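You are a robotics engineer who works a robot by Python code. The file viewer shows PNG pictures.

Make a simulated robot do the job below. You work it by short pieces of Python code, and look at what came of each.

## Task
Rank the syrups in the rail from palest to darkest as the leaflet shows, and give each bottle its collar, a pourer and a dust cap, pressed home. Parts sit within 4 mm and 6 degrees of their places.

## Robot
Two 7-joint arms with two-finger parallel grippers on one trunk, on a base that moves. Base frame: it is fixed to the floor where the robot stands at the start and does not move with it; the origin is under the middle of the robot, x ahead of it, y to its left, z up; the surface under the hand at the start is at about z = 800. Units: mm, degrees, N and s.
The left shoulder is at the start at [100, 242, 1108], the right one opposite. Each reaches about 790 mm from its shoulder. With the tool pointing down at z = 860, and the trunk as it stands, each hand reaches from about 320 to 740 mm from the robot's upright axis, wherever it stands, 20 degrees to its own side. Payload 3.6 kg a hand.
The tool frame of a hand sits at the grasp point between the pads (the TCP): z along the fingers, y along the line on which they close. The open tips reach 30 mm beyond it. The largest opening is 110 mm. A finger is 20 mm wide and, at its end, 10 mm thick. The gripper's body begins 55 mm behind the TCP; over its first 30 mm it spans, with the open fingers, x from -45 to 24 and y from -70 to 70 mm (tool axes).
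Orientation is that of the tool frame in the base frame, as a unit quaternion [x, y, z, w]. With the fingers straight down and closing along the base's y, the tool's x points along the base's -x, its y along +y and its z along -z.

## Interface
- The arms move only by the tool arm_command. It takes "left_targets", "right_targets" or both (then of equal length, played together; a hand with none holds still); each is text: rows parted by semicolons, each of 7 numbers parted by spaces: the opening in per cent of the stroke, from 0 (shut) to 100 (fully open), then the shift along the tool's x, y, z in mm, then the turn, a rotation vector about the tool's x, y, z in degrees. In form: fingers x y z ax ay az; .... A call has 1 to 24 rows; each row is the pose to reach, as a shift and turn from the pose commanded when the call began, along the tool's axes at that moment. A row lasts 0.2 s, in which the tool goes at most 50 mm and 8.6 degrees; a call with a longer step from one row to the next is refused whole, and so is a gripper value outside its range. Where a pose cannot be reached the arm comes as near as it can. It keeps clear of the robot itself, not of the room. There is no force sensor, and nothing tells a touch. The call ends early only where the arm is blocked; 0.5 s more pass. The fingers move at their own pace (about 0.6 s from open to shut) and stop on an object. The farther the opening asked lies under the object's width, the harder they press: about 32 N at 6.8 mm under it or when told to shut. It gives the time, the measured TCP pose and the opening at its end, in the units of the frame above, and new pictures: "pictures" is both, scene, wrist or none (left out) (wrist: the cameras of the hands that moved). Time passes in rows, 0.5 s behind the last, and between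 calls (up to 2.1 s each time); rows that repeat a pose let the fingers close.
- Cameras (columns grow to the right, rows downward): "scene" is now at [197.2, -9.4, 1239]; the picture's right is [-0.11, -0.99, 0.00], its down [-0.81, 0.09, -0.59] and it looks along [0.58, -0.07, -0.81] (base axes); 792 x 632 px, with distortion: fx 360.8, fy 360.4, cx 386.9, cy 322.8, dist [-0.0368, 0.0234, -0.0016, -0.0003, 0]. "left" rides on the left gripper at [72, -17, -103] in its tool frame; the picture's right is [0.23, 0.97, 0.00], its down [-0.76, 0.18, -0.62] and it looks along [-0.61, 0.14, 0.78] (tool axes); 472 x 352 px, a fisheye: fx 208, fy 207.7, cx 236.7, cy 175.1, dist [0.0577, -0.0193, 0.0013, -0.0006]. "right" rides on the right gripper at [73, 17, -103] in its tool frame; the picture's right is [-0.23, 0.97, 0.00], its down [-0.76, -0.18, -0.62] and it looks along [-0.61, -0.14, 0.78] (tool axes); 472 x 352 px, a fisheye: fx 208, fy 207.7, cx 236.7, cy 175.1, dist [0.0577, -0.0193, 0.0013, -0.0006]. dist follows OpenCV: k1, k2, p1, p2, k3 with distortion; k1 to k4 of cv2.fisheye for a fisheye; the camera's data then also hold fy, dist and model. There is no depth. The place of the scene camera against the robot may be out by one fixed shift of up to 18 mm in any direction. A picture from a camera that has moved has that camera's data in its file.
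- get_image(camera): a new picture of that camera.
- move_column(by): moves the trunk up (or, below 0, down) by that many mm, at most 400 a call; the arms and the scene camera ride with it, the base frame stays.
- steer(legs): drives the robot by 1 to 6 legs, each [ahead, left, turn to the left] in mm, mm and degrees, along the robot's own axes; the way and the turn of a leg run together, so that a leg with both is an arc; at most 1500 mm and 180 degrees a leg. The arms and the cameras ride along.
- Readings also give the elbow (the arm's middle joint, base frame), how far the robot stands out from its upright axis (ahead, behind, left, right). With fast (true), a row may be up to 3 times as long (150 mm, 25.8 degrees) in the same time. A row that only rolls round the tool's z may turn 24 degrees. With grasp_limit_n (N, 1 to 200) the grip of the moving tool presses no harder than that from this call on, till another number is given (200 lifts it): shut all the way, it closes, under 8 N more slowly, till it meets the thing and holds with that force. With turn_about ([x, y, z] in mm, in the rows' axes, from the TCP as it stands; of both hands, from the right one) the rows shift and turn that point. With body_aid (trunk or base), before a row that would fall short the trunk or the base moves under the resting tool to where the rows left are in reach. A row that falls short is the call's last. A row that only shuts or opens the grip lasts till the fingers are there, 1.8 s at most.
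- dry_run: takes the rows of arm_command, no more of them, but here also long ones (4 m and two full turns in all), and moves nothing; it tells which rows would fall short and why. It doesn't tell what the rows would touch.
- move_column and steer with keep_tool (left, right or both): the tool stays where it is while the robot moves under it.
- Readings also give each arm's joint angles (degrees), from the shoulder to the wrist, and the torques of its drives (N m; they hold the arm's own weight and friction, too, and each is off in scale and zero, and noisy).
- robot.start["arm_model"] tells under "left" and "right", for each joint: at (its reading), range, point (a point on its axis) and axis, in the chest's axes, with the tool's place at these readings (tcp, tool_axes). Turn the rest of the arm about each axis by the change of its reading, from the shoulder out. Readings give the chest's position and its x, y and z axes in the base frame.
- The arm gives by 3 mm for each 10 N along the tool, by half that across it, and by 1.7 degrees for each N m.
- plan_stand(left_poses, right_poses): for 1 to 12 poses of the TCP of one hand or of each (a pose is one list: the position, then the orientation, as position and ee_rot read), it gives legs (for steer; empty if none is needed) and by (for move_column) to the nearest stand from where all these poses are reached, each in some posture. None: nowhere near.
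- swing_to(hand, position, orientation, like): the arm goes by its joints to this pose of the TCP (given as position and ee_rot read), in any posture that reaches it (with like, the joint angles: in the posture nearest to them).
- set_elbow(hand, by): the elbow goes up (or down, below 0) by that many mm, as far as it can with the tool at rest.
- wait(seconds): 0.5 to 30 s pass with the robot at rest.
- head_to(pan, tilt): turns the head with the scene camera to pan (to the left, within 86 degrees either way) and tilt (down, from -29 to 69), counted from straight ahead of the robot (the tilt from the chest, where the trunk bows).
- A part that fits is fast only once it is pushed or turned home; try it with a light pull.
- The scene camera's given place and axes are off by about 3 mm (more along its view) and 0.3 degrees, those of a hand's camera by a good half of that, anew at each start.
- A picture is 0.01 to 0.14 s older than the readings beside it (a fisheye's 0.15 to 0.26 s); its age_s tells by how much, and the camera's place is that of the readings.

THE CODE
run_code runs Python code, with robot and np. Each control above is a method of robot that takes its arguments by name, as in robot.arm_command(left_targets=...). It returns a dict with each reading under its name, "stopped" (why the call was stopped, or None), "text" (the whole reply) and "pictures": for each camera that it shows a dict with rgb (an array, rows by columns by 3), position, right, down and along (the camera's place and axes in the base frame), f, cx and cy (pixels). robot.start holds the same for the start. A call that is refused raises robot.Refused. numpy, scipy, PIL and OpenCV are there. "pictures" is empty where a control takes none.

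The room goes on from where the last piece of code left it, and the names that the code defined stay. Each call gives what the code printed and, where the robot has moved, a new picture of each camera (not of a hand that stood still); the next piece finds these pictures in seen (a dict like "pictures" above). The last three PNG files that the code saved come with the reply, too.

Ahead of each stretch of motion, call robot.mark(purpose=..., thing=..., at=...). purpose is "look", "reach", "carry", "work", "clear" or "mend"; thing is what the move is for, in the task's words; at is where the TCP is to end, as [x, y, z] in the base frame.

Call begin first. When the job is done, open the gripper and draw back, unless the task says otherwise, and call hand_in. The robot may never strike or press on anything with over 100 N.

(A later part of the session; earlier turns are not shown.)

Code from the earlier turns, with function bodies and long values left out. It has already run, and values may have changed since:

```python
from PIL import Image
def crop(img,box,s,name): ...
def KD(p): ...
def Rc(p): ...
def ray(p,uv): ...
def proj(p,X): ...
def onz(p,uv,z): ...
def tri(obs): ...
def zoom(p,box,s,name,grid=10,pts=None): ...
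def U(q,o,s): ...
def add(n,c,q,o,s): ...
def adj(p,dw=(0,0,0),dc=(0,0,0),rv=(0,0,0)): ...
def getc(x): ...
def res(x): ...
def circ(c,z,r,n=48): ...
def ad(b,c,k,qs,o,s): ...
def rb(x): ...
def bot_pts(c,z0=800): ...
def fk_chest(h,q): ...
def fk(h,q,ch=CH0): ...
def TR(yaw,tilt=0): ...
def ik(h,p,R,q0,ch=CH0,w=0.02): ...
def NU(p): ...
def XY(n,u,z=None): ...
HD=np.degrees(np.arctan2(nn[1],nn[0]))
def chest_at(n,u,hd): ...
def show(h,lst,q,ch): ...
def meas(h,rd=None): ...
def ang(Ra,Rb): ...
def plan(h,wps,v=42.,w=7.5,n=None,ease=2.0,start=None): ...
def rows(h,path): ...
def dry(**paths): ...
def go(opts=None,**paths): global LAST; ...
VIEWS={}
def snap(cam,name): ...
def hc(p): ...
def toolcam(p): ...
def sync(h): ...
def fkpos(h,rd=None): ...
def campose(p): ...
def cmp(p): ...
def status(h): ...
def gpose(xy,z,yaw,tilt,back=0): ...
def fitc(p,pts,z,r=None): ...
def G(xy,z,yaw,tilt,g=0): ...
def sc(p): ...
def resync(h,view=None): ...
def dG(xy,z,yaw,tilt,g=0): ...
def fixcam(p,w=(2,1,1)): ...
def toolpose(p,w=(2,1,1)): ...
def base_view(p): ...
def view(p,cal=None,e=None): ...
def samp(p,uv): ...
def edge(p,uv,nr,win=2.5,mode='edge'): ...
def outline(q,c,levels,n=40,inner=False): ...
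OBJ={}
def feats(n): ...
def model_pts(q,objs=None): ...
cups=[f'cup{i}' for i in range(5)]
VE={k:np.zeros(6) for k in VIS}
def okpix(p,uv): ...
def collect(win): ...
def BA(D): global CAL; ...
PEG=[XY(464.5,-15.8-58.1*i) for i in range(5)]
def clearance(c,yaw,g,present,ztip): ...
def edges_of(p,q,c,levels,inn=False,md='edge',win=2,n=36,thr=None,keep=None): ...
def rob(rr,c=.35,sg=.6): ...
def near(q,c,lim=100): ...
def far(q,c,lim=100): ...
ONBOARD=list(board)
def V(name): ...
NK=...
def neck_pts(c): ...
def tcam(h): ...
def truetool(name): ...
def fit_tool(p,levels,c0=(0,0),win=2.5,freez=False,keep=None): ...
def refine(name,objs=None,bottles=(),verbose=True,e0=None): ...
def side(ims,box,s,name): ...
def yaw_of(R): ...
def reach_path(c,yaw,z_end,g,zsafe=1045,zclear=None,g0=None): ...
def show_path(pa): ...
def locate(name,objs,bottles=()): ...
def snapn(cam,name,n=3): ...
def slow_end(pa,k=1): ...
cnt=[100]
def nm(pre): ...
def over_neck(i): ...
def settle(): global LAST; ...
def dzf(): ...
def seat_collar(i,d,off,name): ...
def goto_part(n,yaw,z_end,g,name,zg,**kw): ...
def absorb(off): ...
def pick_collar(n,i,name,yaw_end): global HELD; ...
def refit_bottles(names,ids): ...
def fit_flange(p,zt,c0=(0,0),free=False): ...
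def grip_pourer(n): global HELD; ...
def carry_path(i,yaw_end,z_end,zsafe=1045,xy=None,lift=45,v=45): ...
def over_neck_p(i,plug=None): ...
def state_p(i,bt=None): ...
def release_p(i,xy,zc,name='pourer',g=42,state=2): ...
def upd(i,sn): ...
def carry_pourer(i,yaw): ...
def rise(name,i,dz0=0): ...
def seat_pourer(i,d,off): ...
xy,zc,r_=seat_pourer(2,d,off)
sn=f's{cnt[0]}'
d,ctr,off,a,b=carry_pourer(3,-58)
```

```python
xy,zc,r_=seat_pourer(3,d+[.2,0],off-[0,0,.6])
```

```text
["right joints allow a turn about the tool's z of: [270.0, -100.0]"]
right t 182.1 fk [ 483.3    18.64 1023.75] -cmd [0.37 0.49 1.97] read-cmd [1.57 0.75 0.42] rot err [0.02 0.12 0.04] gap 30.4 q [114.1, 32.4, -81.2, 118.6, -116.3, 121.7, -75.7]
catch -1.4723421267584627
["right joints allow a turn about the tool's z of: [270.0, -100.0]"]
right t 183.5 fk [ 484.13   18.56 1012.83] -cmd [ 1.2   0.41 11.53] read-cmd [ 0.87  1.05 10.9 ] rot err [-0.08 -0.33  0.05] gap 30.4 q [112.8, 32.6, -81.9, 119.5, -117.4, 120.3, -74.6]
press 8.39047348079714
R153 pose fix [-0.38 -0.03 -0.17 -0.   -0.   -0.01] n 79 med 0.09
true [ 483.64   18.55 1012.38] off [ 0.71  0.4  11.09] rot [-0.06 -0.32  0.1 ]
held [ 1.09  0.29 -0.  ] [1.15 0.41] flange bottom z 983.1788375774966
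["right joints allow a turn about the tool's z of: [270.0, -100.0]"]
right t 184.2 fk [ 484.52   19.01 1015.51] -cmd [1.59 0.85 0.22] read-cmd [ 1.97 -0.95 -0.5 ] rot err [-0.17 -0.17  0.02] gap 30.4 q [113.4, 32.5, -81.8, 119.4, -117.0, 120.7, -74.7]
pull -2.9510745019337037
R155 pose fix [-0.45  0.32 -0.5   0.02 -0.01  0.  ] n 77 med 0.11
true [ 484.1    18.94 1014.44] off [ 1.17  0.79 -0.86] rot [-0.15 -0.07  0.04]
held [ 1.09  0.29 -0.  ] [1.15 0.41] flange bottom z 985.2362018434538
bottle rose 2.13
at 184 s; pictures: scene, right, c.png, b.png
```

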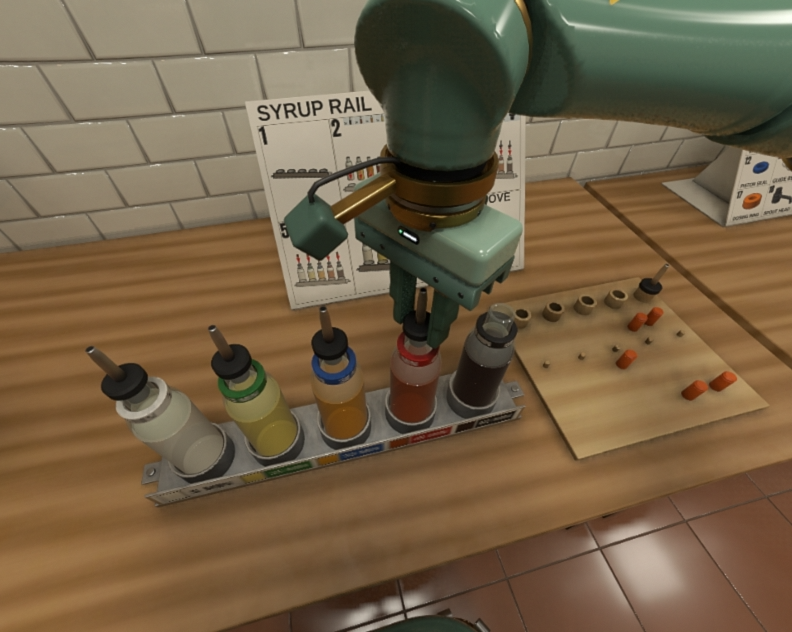

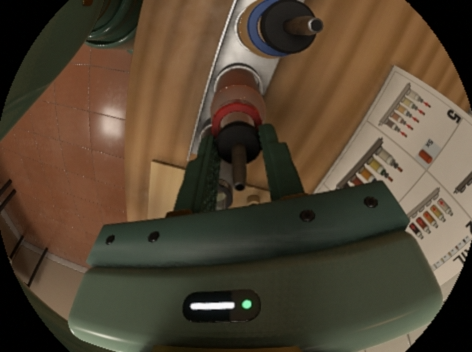

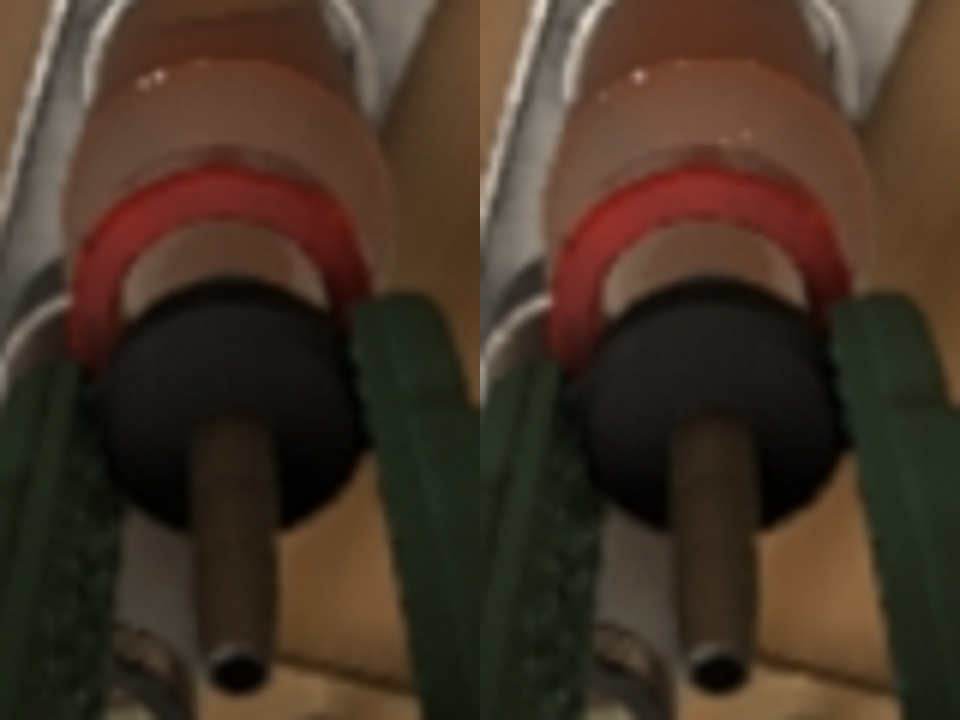

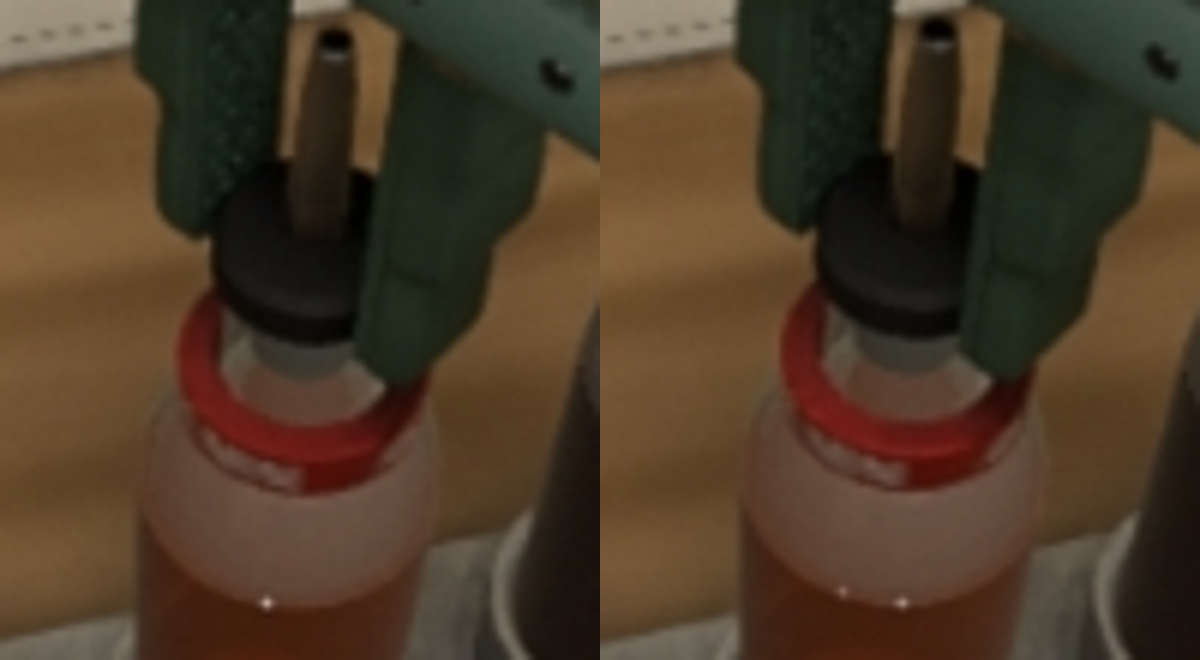

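```python
release_p(3,xy,zc)
off=goto_part('pour4',-66,897,42,'pourer',860,zsafe=1070,zclear=1052)
s=snapn('scene',nm('s'),2); sn=f's{cnt[0]}'; refine(sn,cups+[n for n in ONBOARD if n[:3]=='cap'],[0,1,2,4],e0=VE['s18'].copy())
NK[3]=upd(3,sn); upd(4,sn)
assert np.linalg.norm(off)<3.5
absorb(off*[1,1,.5]); grip_pourer('pour4')
d,ctr,off,a,b=carry_pourer(4,-66)
```

```text
["right joints allow a turn about the tool's z of: [270.0, -100.0]"]
right t 185.2 fk [ 484.11   19.72 1011.99] -cmd [1.18 1.57 1.89] read-cmd [2.37 1.05 1.1 ] rot err [-0.13 -0.24  0.09] gap 46.3 q [112.9, 32.5, -82.0, 119.7, -117.3, 120.2, -74.3]
15 [[443, 192, 1021, -58], [443, 192, 1055, -58], [444, 151, 1070, -59], [457, 108, 1070, -60], [471, 65, 1070, -60], [483, 22, 1069, -61], [492, -22, 1063, -62], [501, -65, 1054, -63], [509, -107, 1041, -64], [518, -148, 1026, -65], [528, -187, 1006, -65], [540, -220, 978, -66], [549, -244, 941, -66], [550, -248, 908, -66], [550, -248, 897, -66]]
every row is in reach
["right joints allow a turn about the tool's z of: [320.0, -30.0]"]
right t 188.7 fk [ 421.58 -430.44  899.3 ] -cmd [-0.59  0.85  2.3 ] read-cmd [0.53 0.99 2.4 ] rot err [-0.   -0.01  0.01] gap 46.3 q [109.4, 71.5, -101.9, 74.9, -118.4, 102.4, -142.7]
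R157 pose fix [-0.22 -0.47 -1.1  -0.01 -0.02  0.  ] n 109 med 0.2
true [ 422.04 -430.79  898.18] off [-0.13  0.5   1.18] rot [-0.05  0.13  0.11]
s158 pose fix [ 0.89  2.43 -0.03 -0.01  0.06  0.01] n 350 med 0.1
bottle 3 moved [-0.48 -0.18]
bottle 4 moved [-0.19 -0.25]
["right joints allow a turn about the tool's z of: [320.0, -30.0]"]
right t 190.9 fk [ 422.05 -432.12  860.7 ] -cmd [ 0.28 -0.82  1.4 ] read-cmd [ 1.93 -0.89  1.  ] rot err [0.07 0.11 0.05] gap 30.6 q [103.5, 70.5, -101.3, 73.1, -115.5, 95.6, -140.5]
R159 pose fix [-0.37 -0.12 -1.06 -0.01 -0.03 -0.01] n 72 med 0.21
true [ 422.18 -432.28  859.28] off [ 0.41 -0.98 -0.02] rot [0.06 0.15 0.1 ]
held 21.109374155805654 [ 1.28  0.46 -0.  ]
14 [[550, -248, 868, -66], [550, -248, 893, -66], [548, -241, 932, -66], [540, -218, 967, -66], [531, -187, 994, -66], [523, -151, 1014, -66], [517, -112, 1030, -66], [512, -72, 1042, -66], [506, -31, 1052, -66], [498, 10, 1058, -66], [485, 50, 1060, -66], [465, 83, 1050, -66], [450, 101, 1039, -66], [445, 107, 1036, -66]]
every row is in reach
["right joints allow a turn about the tool's z of: [270.0, -90.0]"]
right t 194.2 fk [ 454.89  -63.29 1038.6 ] -cmd [ 1.11 -1.38  2.69] read-cmd [1.11 0.61 1.19] rot err [-0.01  0.14  0.01] gap 30.6 q [117.3, 48.3, -82.1, 122.7, -115.3, 124.9, -80.9]
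R160 pose fix [-0.54  0.1  -0.32 -0.01  0.02  0.  ] n 82 med 0.21
true [ 454.1   -62.33 1037.05] off [ 0.32 -0.42  1.14] rot [0.01 0.13 0.06]
s161 pose fix [ 0.88  2.33 -0.03 -0.01  0.05  0.01] n 334 med 0.1
held [ 1.33  0.4  -0.  ] [1.28 0.46]
flange top [ 454.42  -61.   1015.94] d [-0.18  0.39]
at 195 s; pictures: scene, right, a.png, b.png, c.png
```

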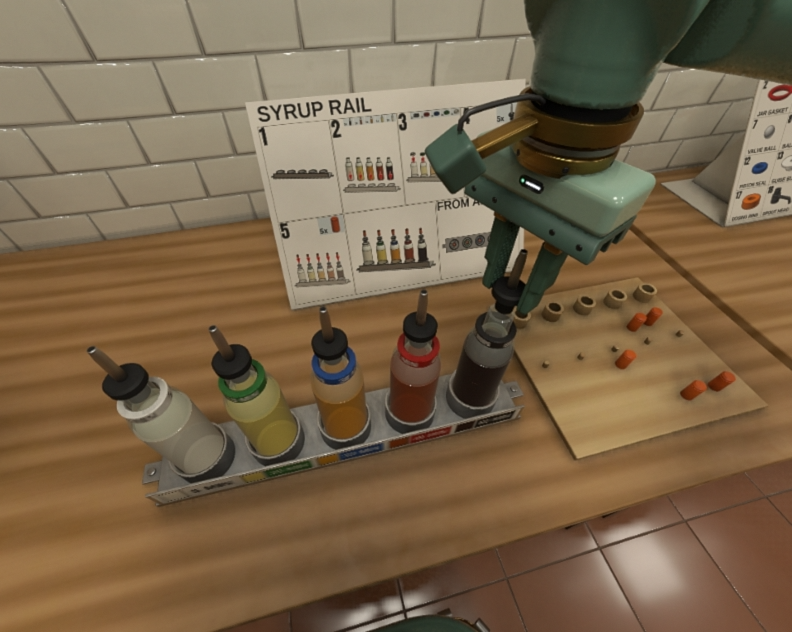

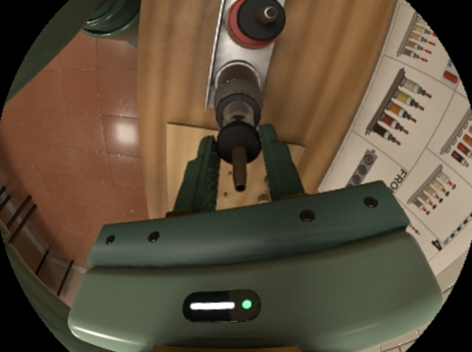

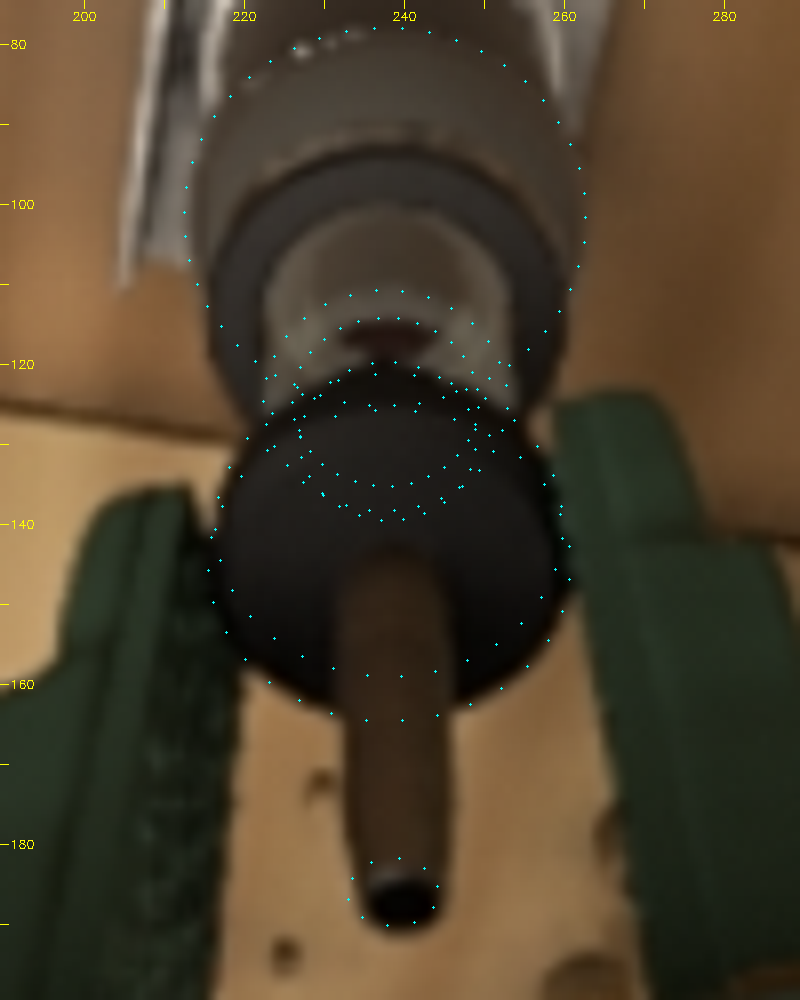

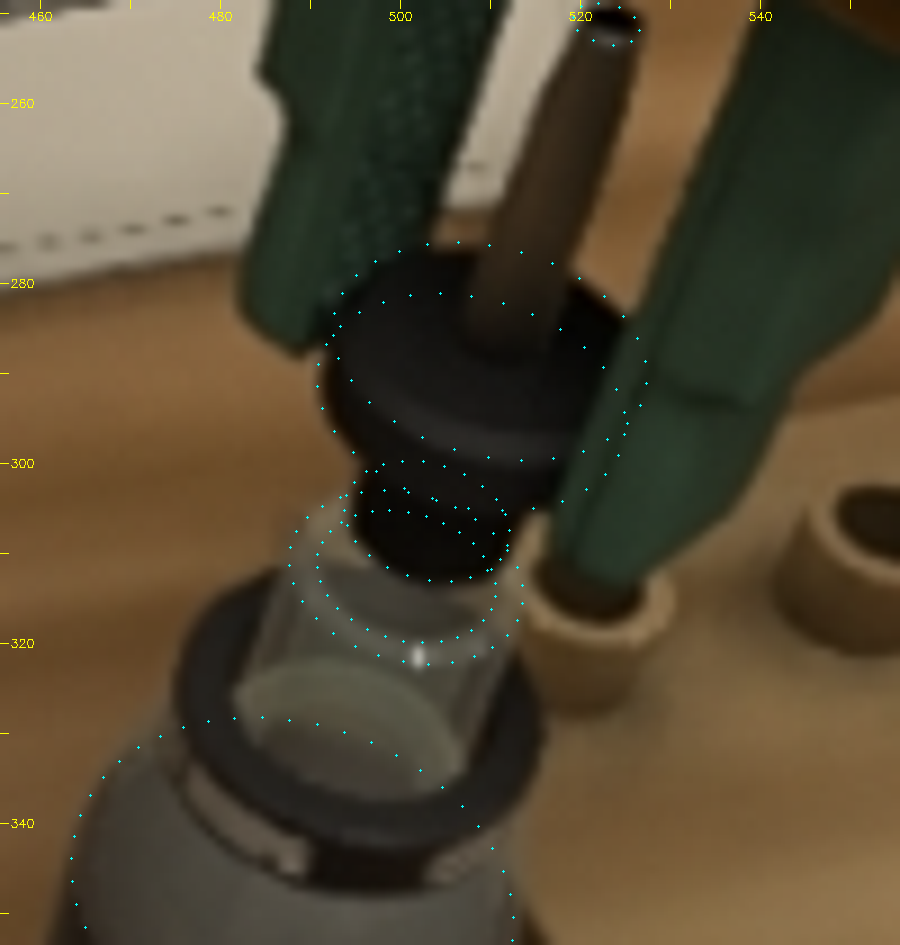

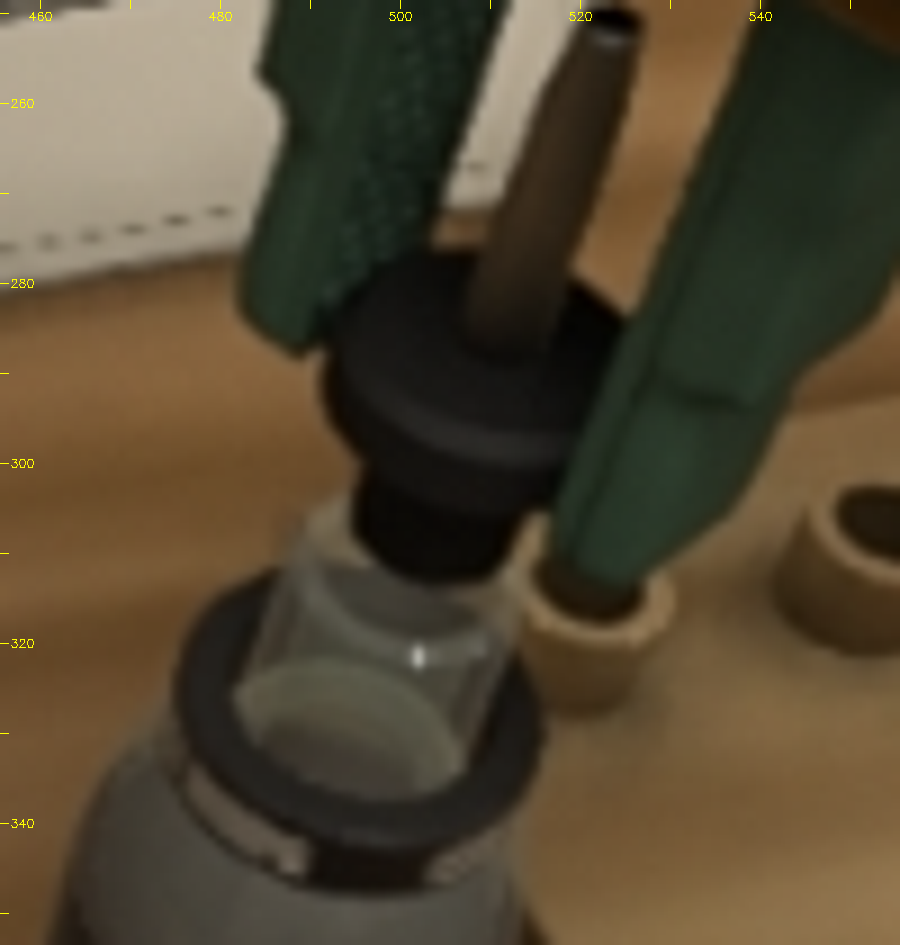

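```python
xy,zc,r_=seat_pourer(4,d+[0,.2],off)
```

```text
["right joints allow a turn about the tool's z of: [270.0, -90.0]"]
right t 195.8 fk [ 455.1   -62.25 1023.16] -cmd [ 1.5  -0.93  1.41] read-cmd [ 1.2  -0.68  0.45] rot err [-0.05  0.17 -0.01] gap 30.6 q [115.2, 48.5, -82.6, 123.9, -116.4, 123.1, -79.3]
catch -0.5443761077656291
["right joints allow a turn about the tool's z of: [270.0, -100.0]"]
right t 196.9 fk [ 454.76  -59.52 1012.49] -cmd [ 1.15  1.8  11.22] read-cmd [ 0.3   0.42 10.73] rot err [-0.23 -0.4  -0.02] gap 30.6 q [113.8, 48.8, -83.0, 124.8, -117.5, 121.6, -78.2]
press 9.423660882357922
R162 pose fix [ 0.01 -0.68 -0.21 -0.01  0.02  0.01] n 54 med 0.11
true [ 454.31  -61.27 1012.22] off [ 0.71  0.06 10.95] rot [-0.25 -0.41  0.03]
held [ 1.28  0.36 -0.  ] [1.28 0.46] flange bottom z 983.8135314730434
["right joints allow a turn about the tool's z of: [270.0, -100.0]"]
right t 197.8 fk [ 454.28  -61.27 1014.78] -cmd [ 0.68  0.06 -0.49] read-cmd [ 0.8  -1.08 -0.37] rot err [-0.03  0.06  0.05] gap 30.6 q [114.3, 48.7, -82.9, 124.5, -116.9, 122.1, -78.6]
pull -2.0798523688126807
R164 pose fix [-0.1  -0.48 -0.25 -0.    0.01  0.01] n 53 med 0.11
true [ 454.31  -62.04 1014.56] off [ 0.71 -0.71 -0.71] rot [-0.03  0.12  0.06]
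held [ 1.26  0.38 -0.  ] [1.28 0.46] flange bottom z 986.1552704920499
bottle rose 1.79
at 198 s; pictures: scene, right, c.png, b.png
```

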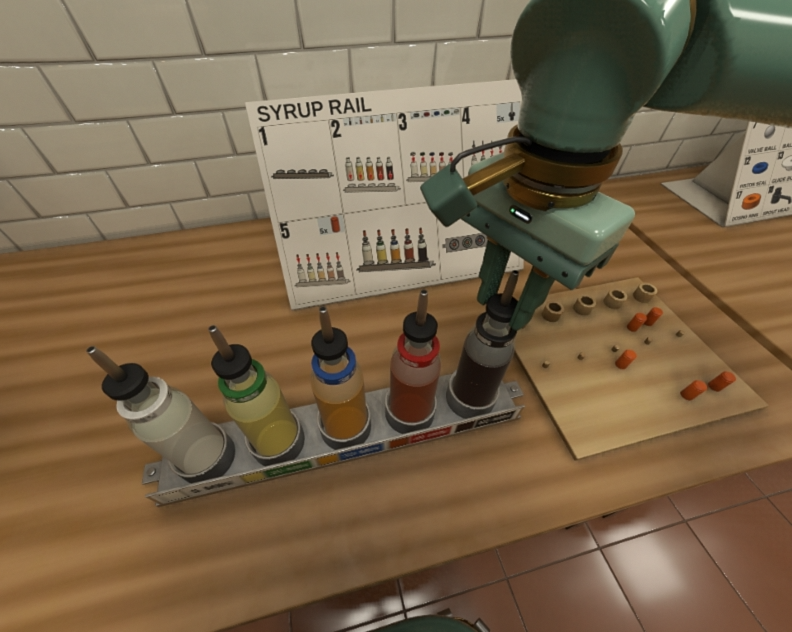

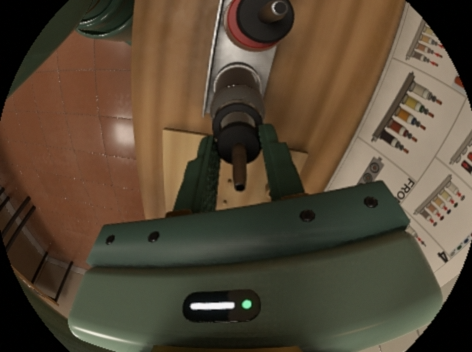

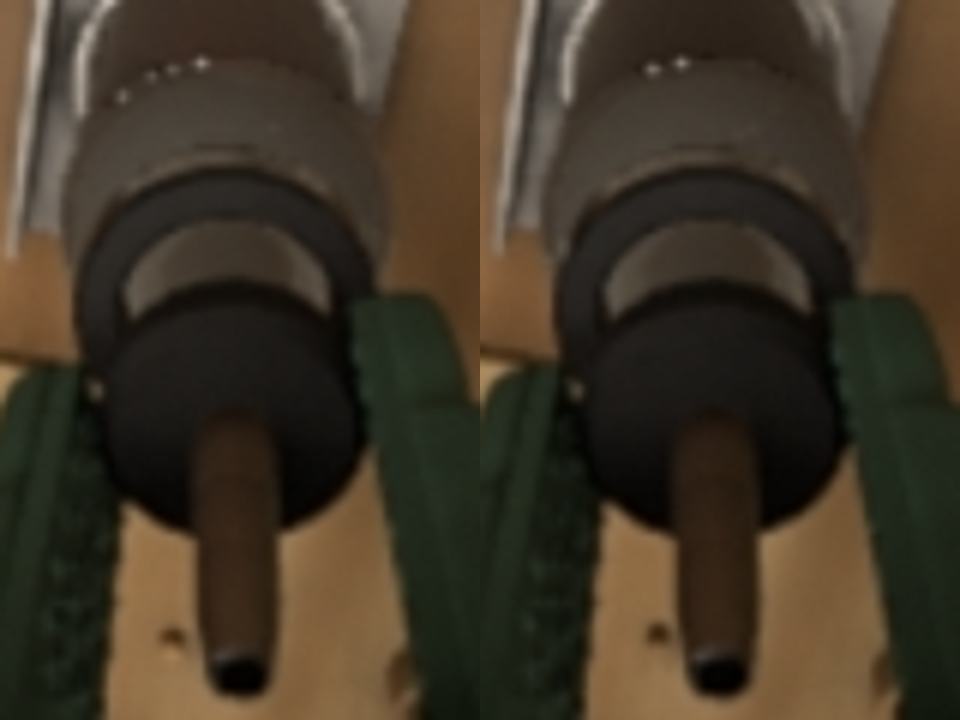

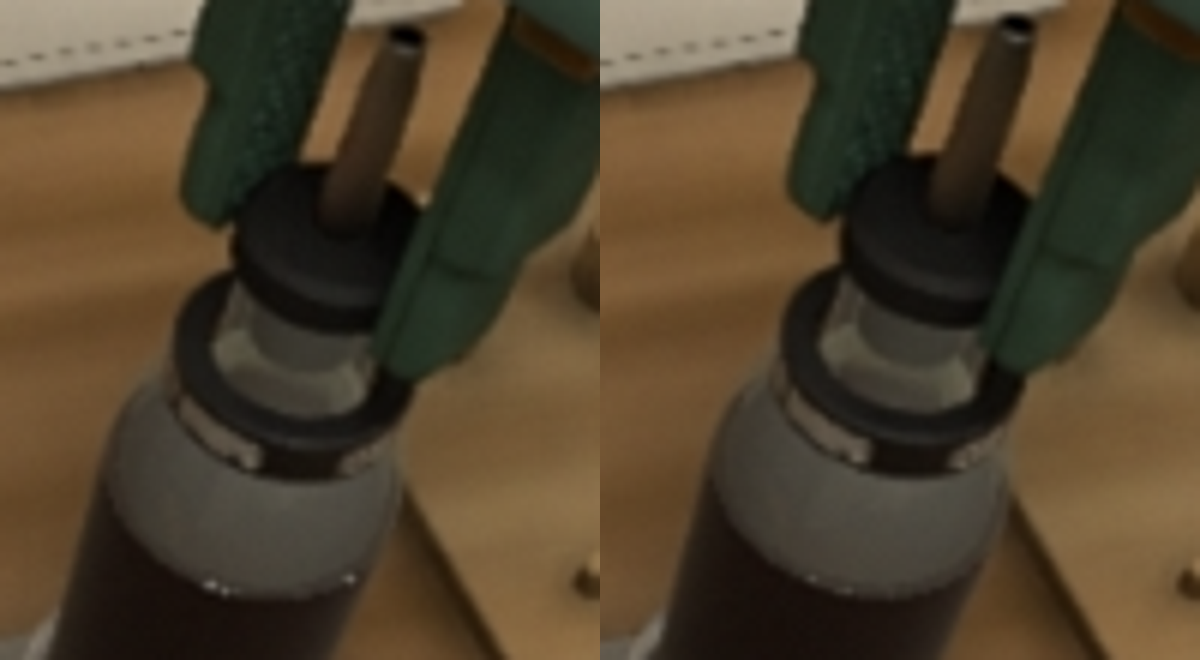

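```python
def clearance2(c,yaw,g,present,pegs=True):
    R=TR(yaw); best=99
    obs=[(p,3.8) for p in PEG if pegs]+[(OBJ[n],7.8) for n in present]+[(OBJ[f'pour{i}'],14) for i in range(5)]
    for p,r in obs:
        d=R[:2,:2].T@(p-c); dx=max(abs(d[0])-10.5,0); dy=max(g/2-abs(d[1]),abs(d[1])-g/2-11,0); best=min(best,np.hypot(dx,dy)-r)
    return best
present=[f'cap{i}' for i in range(5)]; yaws=np.arange(-20,-135,-10); print('yaw  ',yaws)
for n in['cap0','cap3','cap4','cap2','cap1']:
    present.remove(n); print(n,np.array([clearance2(OBJ[n],HD+y,27,present) for y in yaws]).round().astype(int),np.array([clearance2(OBJ[n],HD+y,27,present,False) for y in yaws]).round().astype(int))
release_p(4,xy,zc)
off=goto_part('cap0',-40,882,26,'dust cap',851,zsafe=1068,zclear=1050,g0=42)
s=snapn('scene',nm('s'),3); sn=f's{cnt[0]}'; refine(sn,cups+ONBOARD,[0,1,2,3],e0=VE['s18'].copy())
NK[4]=upd(4,sn)
zoom(s,(70,250,550,450),3.2,'b.png')
```

```text
yaw   [ -20  -30  -40  -50  -60  -70  -80  -90 -100 -110 -120 -130]
cap0 [16 13 10  7  5  1 -3 -3 -2 -2 -3 -4] [52 52 53 54 53 52 52 52 50 49 49 50]
cap3 [13 14 16 20 24 27 30 31 28 26 22 18] [13 14 16 20 24 27 30 31 28 26 22 18]
cap4 [69 67 66 65 62 61 60 61 62 62 60 60] [96 93 91 90 89 89 91 91 89 89 90 91]
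cap2 [-2  1  5  9 11 14 16 16 13 10  7  4] [-2  1  5  9 11 14 17 16 13 10  7  4]
cap1 [13 11  7  3  1  2  3  2  1  1  4  8] [28 25 21 17 15 14 15 16 16 15 14 16]
["right joints allow a turn about the tool's z of: [270.0, -100.0]"]
right t 198.9 fk [ 453.5   -61.29 1010.86] -cmd [-0.1   0.03  0.79] read-cmd [ 1.6  -0.78  1.33] rot err [ 0.04 -0.15  0.12] gap 46.3 q [113.7, 49.0, -83.0, 125.0, -117.2, 121.4, -78.2]
11 [[445, 108, 1021, -66], [445, 107, 1052, -66], [444, 69, 1066, -62], [443, 27, 1064, -56], [442, -11, 1046, -50], [441, -44, 1021, -45], [440, -75, 993, -43], [440, -103, 961, -41], [440, -122, 924, -40], [440, -125, 893, -40], [440, -125, 882, -40]]
every row is in reach
["right joints allow a turn about the tool's z of: [310.0, -30.0]"]
right t 201.6 fk [ 363.61 -276.74  882.37] -cmd [-0.54 -0.94  0.37] read-cmd [ 0.75 -1.5  -0.5 ] rot err [-0.01 -0.15  0.18] gap 28.6 q [108.7, 86.3, -102.7, 119.1, -124.2, 100.7, -138.2]
R166 pose fix [-0.16 -0.55 -0.2  -0.    0.01  0.01] n 96 med 0.11
true [ 363.95 -277.6   881.75] off [-0.19 -1.8  -0.25] rot [-0.01 -0.13  0.24]
s167 pose fix [0.75 2.35 0.03 0.   0.05 0.01] n 301 med 0.1
bottle 4 moved [-1.3   0.79]
at 202 s; pictures: scene, right, a.png, b.png
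```

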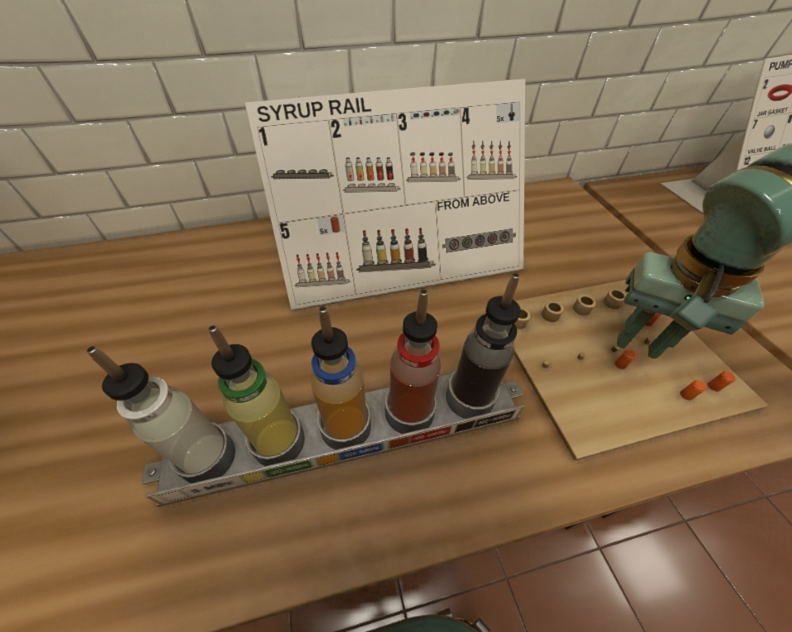

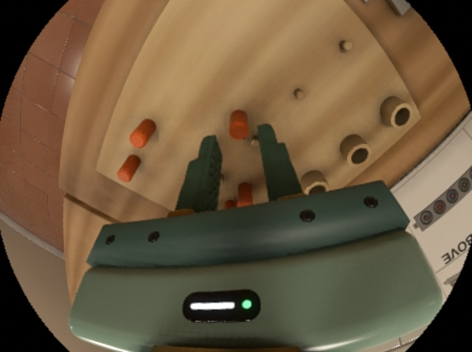

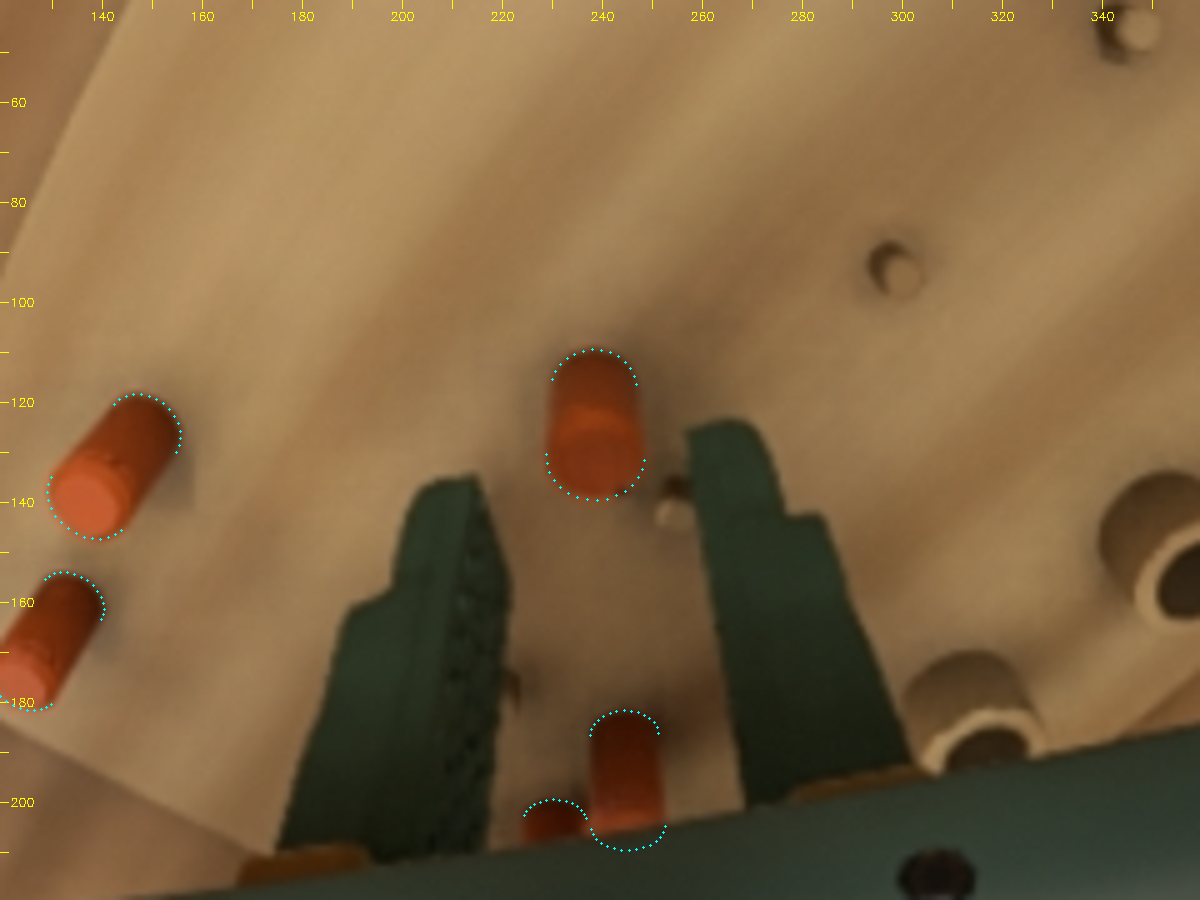

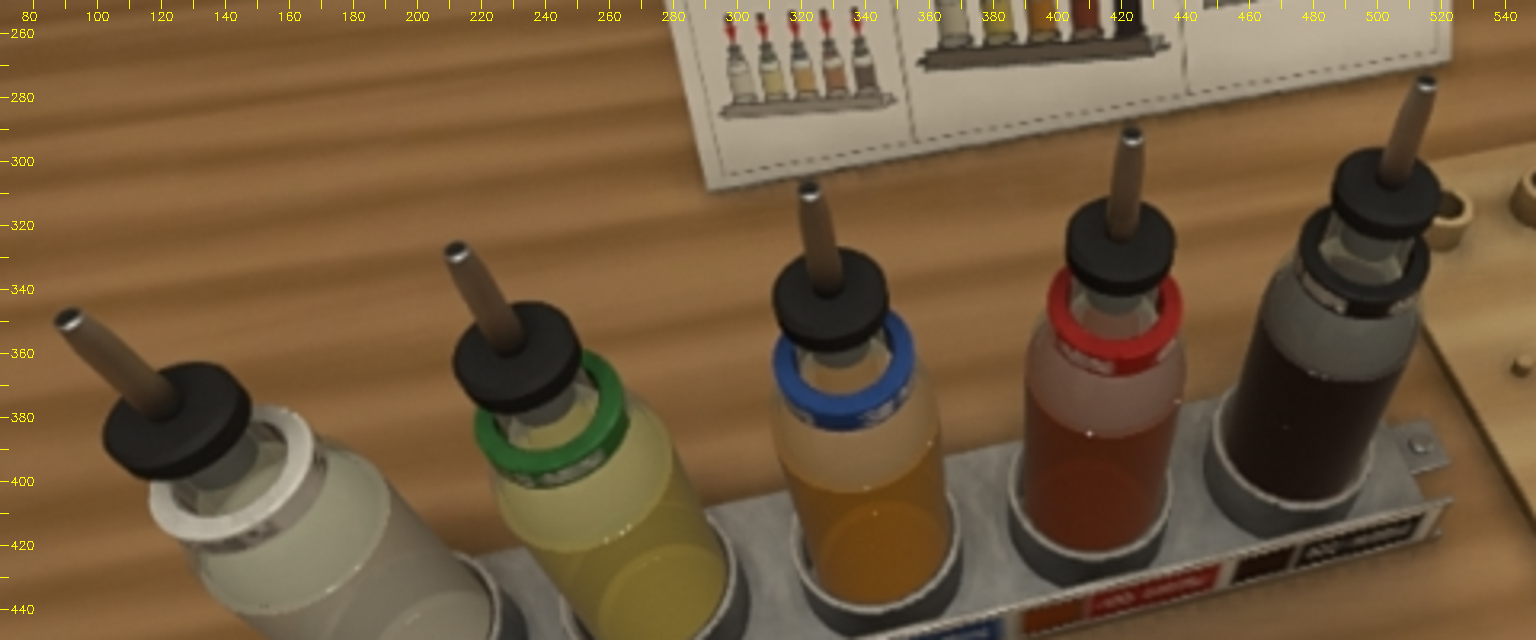

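```python
k=[n for n in VIEWS if n.startswith('R')][-1]; print(k)
zoom(VIEWS[k],(0,0,472,352),2,'a.png',grid=20)
k=[n for n in VIEWS if n.startswith('s')][-1]; print(k)
zoom(VIEWS[k],(0,0,792,632),1.5,'b.png',grid=20)
```

```text
R166
s167
at 202 s; pictures: a.png, b.png
```

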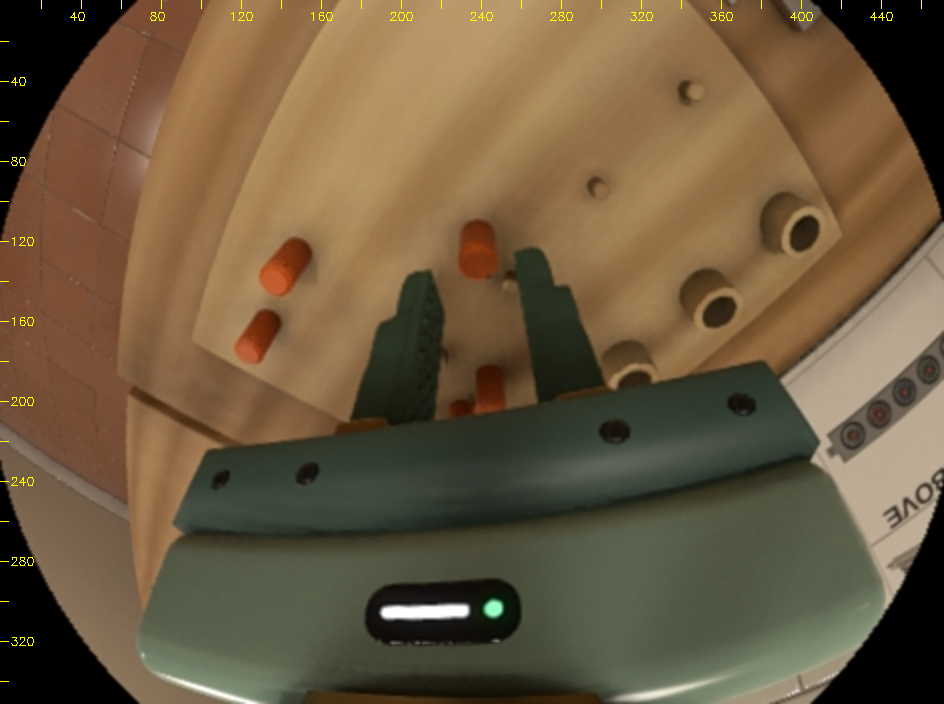

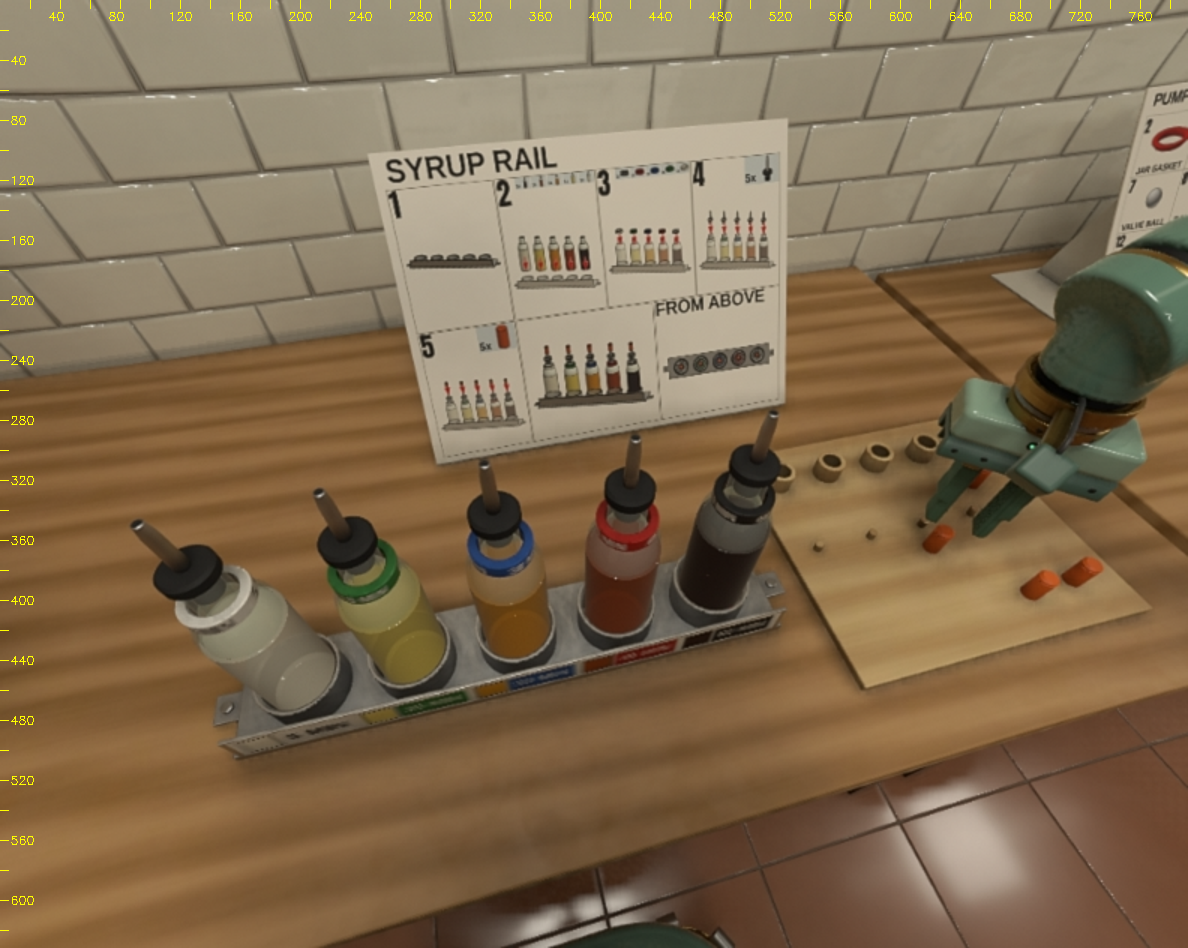

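```python
s=snapn('scene','s168',4); cnt[0]=168
q=refine('s168',cups+ONBOARD[1:],list(range(5)),e0=VE['s18'].copy())
ims=[]
for i in range(5):
    pts=np.vstack([circ(NK[i],1032,3,12),circ(NK[i],990.5,15.65,24),circ(NK[i],983.2,15.65,24),circ(NK[i],1005,4.5,12)])
    u=proj(q,np.r_[NK[i],1008]).round().astype(int)
    zoom(s,(u[0]-40,u[1]-45,u[0]+40,u[1]+45),6,f't{i}.png',pts=proj(q,pts)); ims.append(np.array(Image.open(f't{i}.png')))
Image.fromarray(np.vstack([np.hstack(ims[:3]),np.hstack(ims[3:]+[ims[0]*0])])).save('a.png')
zoom(s,(270,190,460,300),8,'b.png')
zoom(s,(270,190,460,300),8,'c.png')
zoom(VIEWS['R166'],(190,90,290,200),8,'c.png',pts=model_pts(V('R166'),ONBOARD))
```

```text
s168 pose fix [ 0.78  2.31  0.03 -0.    0.05  0.02] n 295 med 0.1
at 202 s; pictures: a.png, b.png, c.png
```

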